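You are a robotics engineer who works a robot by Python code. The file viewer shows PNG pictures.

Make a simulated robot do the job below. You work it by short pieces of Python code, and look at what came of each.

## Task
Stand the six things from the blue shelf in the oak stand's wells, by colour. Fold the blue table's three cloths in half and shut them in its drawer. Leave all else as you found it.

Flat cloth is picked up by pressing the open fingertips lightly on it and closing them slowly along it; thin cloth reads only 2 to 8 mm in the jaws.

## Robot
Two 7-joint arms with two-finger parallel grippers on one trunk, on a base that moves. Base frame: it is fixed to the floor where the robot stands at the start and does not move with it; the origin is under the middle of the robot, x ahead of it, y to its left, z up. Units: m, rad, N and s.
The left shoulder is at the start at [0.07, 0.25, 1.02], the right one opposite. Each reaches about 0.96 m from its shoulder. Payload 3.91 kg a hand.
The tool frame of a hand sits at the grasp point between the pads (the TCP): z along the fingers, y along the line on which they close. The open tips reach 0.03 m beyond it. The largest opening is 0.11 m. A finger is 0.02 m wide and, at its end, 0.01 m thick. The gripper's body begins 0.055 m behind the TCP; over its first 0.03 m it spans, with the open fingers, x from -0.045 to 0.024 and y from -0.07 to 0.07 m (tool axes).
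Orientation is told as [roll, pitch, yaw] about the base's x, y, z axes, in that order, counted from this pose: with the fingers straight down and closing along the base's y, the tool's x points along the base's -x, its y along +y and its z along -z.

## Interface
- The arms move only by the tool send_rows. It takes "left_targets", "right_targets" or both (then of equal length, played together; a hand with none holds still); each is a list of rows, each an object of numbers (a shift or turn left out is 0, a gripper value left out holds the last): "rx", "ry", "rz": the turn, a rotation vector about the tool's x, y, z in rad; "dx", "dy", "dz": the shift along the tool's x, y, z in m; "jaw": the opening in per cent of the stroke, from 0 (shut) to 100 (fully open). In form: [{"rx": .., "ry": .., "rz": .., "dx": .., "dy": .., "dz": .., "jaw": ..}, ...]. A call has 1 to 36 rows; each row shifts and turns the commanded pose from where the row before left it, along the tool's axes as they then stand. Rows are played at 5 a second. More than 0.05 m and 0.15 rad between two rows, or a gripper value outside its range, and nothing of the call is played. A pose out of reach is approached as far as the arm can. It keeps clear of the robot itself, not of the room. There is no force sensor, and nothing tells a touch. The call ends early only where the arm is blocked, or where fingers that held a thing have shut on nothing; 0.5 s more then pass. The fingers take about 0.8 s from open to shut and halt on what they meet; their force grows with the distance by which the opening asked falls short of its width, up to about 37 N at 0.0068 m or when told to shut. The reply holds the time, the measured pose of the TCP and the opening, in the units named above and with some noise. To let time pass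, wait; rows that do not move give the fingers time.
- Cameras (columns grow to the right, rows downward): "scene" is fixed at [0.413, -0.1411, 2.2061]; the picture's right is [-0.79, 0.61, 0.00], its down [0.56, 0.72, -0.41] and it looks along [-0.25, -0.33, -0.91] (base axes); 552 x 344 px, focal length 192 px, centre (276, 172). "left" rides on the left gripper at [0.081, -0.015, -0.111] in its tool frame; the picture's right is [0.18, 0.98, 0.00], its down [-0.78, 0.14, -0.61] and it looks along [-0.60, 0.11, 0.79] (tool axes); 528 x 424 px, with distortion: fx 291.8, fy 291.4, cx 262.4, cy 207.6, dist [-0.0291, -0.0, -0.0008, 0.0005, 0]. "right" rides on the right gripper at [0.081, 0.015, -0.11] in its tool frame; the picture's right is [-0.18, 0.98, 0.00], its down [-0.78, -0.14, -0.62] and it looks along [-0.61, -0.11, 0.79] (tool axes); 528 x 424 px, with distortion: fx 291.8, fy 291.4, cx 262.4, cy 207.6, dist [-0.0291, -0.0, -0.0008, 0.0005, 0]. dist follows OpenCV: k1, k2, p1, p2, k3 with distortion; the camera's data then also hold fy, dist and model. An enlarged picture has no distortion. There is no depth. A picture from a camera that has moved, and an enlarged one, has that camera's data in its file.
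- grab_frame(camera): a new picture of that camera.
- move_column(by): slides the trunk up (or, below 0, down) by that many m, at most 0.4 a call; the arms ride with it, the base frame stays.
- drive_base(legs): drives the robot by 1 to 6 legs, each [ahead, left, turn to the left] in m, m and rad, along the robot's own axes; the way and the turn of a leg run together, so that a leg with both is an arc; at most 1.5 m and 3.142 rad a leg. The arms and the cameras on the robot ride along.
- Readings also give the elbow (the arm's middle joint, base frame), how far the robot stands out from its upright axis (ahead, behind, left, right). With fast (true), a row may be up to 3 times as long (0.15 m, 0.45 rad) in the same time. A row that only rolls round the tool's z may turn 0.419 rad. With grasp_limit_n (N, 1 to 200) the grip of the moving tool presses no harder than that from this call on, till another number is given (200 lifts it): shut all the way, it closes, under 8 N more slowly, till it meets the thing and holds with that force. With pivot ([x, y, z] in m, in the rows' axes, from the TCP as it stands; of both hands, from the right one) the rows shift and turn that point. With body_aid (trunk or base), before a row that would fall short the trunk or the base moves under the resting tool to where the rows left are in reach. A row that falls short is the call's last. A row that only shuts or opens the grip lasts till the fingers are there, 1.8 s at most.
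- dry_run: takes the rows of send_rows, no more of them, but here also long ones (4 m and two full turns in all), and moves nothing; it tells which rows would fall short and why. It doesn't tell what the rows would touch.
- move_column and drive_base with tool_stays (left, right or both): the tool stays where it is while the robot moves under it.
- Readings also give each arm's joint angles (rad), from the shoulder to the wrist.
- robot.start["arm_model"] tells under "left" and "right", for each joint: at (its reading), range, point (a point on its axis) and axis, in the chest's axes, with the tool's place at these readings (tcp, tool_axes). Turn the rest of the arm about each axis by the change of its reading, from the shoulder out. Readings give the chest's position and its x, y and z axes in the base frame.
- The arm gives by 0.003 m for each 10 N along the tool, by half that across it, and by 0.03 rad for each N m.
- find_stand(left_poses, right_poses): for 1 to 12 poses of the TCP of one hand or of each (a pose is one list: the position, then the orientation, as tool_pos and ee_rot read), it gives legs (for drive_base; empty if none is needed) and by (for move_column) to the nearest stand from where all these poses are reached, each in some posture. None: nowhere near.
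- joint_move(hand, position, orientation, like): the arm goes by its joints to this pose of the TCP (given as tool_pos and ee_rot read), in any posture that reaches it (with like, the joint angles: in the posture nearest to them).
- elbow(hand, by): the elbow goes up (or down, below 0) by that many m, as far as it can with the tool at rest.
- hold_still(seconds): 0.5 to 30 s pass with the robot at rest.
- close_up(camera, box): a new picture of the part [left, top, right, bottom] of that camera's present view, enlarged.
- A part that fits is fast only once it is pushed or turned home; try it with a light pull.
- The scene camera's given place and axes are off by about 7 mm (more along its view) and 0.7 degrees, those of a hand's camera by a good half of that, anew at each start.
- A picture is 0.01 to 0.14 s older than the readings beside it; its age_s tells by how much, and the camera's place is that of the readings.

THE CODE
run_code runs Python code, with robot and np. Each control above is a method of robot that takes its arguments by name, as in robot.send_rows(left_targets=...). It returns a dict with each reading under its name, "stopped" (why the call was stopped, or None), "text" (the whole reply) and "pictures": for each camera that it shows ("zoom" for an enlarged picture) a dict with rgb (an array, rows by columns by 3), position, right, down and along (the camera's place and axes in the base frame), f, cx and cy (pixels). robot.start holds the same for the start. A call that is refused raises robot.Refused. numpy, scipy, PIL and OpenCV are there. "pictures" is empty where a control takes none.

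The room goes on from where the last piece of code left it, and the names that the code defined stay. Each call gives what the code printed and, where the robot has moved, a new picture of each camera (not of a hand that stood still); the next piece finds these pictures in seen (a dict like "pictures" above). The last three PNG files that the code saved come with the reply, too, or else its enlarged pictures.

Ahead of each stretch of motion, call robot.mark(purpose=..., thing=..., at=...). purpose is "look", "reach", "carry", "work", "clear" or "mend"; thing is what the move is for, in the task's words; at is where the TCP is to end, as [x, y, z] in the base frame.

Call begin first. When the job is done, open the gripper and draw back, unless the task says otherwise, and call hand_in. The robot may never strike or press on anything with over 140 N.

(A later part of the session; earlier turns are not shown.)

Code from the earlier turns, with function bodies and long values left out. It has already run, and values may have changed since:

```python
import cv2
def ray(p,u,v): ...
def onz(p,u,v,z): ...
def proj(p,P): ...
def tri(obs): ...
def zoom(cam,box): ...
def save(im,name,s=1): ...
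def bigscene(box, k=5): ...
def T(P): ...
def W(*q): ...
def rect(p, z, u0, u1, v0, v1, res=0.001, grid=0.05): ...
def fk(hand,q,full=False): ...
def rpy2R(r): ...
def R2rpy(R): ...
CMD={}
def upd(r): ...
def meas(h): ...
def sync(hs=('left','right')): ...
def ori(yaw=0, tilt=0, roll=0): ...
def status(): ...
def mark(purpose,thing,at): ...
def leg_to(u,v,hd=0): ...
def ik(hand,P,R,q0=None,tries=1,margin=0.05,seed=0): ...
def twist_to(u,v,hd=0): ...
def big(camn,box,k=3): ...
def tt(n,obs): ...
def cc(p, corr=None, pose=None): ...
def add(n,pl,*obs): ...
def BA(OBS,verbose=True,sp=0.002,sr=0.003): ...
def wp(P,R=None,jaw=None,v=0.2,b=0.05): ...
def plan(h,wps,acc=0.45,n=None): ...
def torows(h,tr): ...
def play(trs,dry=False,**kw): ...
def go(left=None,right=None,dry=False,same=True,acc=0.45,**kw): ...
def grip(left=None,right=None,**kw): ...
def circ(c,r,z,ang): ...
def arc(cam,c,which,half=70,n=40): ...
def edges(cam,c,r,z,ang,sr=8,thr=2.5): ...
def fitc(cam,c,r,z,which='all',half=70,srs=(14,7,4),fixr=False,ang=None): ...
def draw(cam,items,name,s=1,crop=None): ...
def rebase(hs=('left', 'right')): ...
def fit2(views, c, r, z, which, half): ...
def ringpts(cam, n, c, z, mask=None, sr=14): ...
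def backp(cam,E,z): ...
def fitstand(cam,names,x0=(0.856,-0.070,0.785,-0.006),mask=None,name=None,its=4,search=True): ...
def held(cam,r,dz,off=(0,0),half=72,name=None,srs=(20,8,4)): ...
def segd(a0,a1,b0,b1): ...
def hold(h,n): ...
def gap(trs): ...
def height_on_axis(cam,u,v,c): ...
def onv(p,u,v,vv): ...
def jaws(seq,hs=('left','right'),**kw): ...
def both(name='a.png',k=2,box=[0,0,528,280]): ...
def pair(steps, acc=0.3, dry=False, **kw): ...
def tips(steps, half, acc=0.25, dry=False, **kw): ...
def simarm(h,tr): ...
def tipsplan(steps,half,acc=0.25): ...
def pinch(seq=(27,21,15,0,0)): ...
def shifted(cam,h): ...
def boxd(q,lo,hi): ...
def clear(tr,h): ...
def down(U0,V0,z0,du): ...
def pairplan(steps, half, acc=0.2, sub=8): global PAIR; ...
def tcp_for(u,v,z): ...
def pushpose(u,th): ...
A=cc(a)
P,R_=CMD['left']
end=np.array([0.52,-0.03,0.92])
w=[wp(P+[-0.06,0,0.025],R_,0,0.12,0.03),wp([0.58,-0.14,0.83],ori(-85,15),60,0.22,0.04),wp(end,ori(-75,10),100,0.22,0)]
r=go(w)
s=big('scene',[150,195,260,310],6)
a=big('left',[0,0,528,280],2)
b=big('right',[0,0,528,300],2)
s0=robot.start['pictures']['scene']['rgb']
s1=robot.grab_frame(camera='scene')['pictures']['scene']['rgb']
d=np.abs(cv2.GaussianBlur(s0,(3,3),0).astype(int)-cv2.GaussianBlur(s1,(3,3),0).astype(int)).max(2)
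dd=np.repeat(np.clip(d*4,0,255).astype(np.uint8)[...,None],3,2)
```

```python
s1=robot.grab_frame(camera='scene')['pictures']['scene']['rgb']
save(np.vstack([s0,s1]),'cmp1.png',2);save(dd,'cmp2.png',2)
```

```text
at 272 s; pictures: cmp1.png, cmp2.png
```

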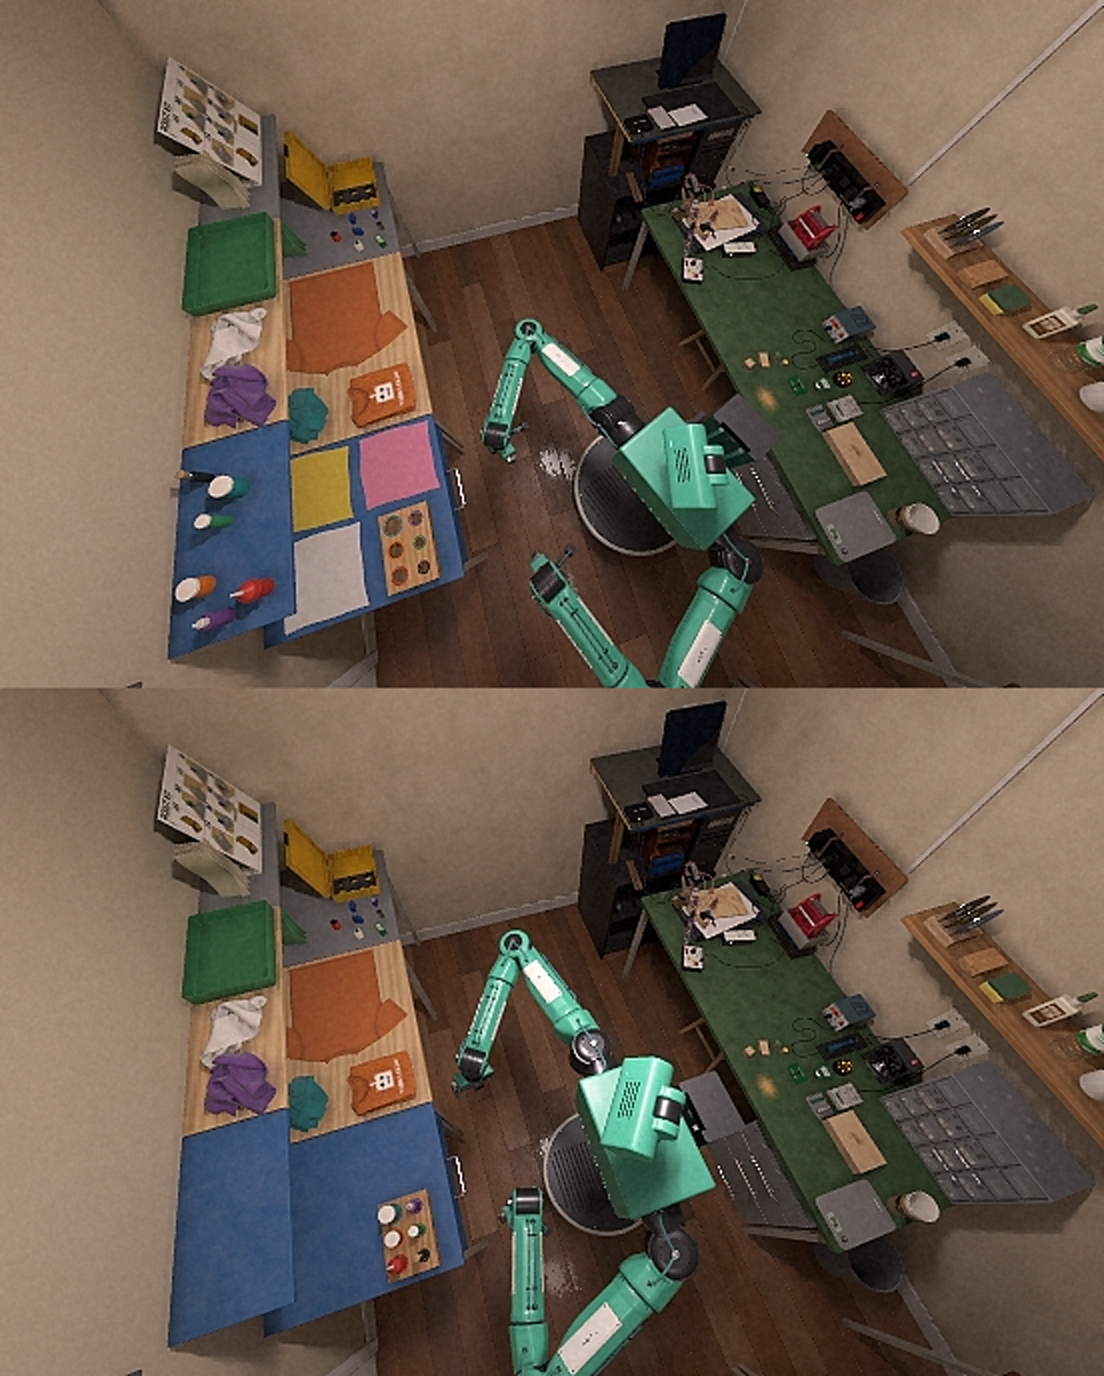

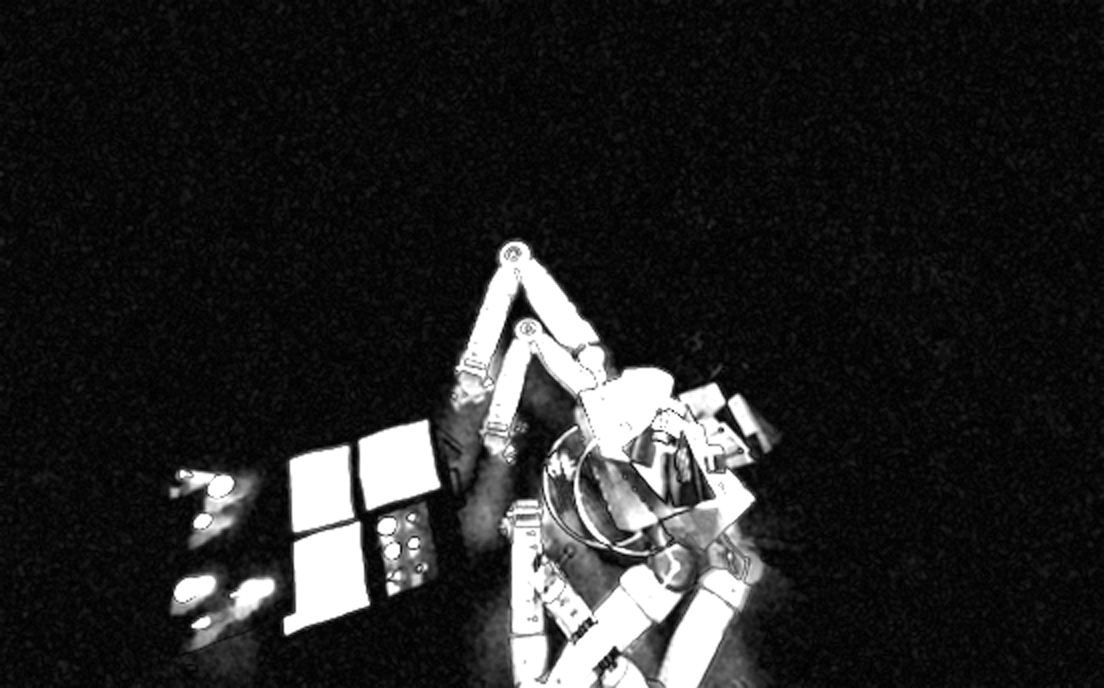

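Request:
hand_in()

```text
Handed in.
```

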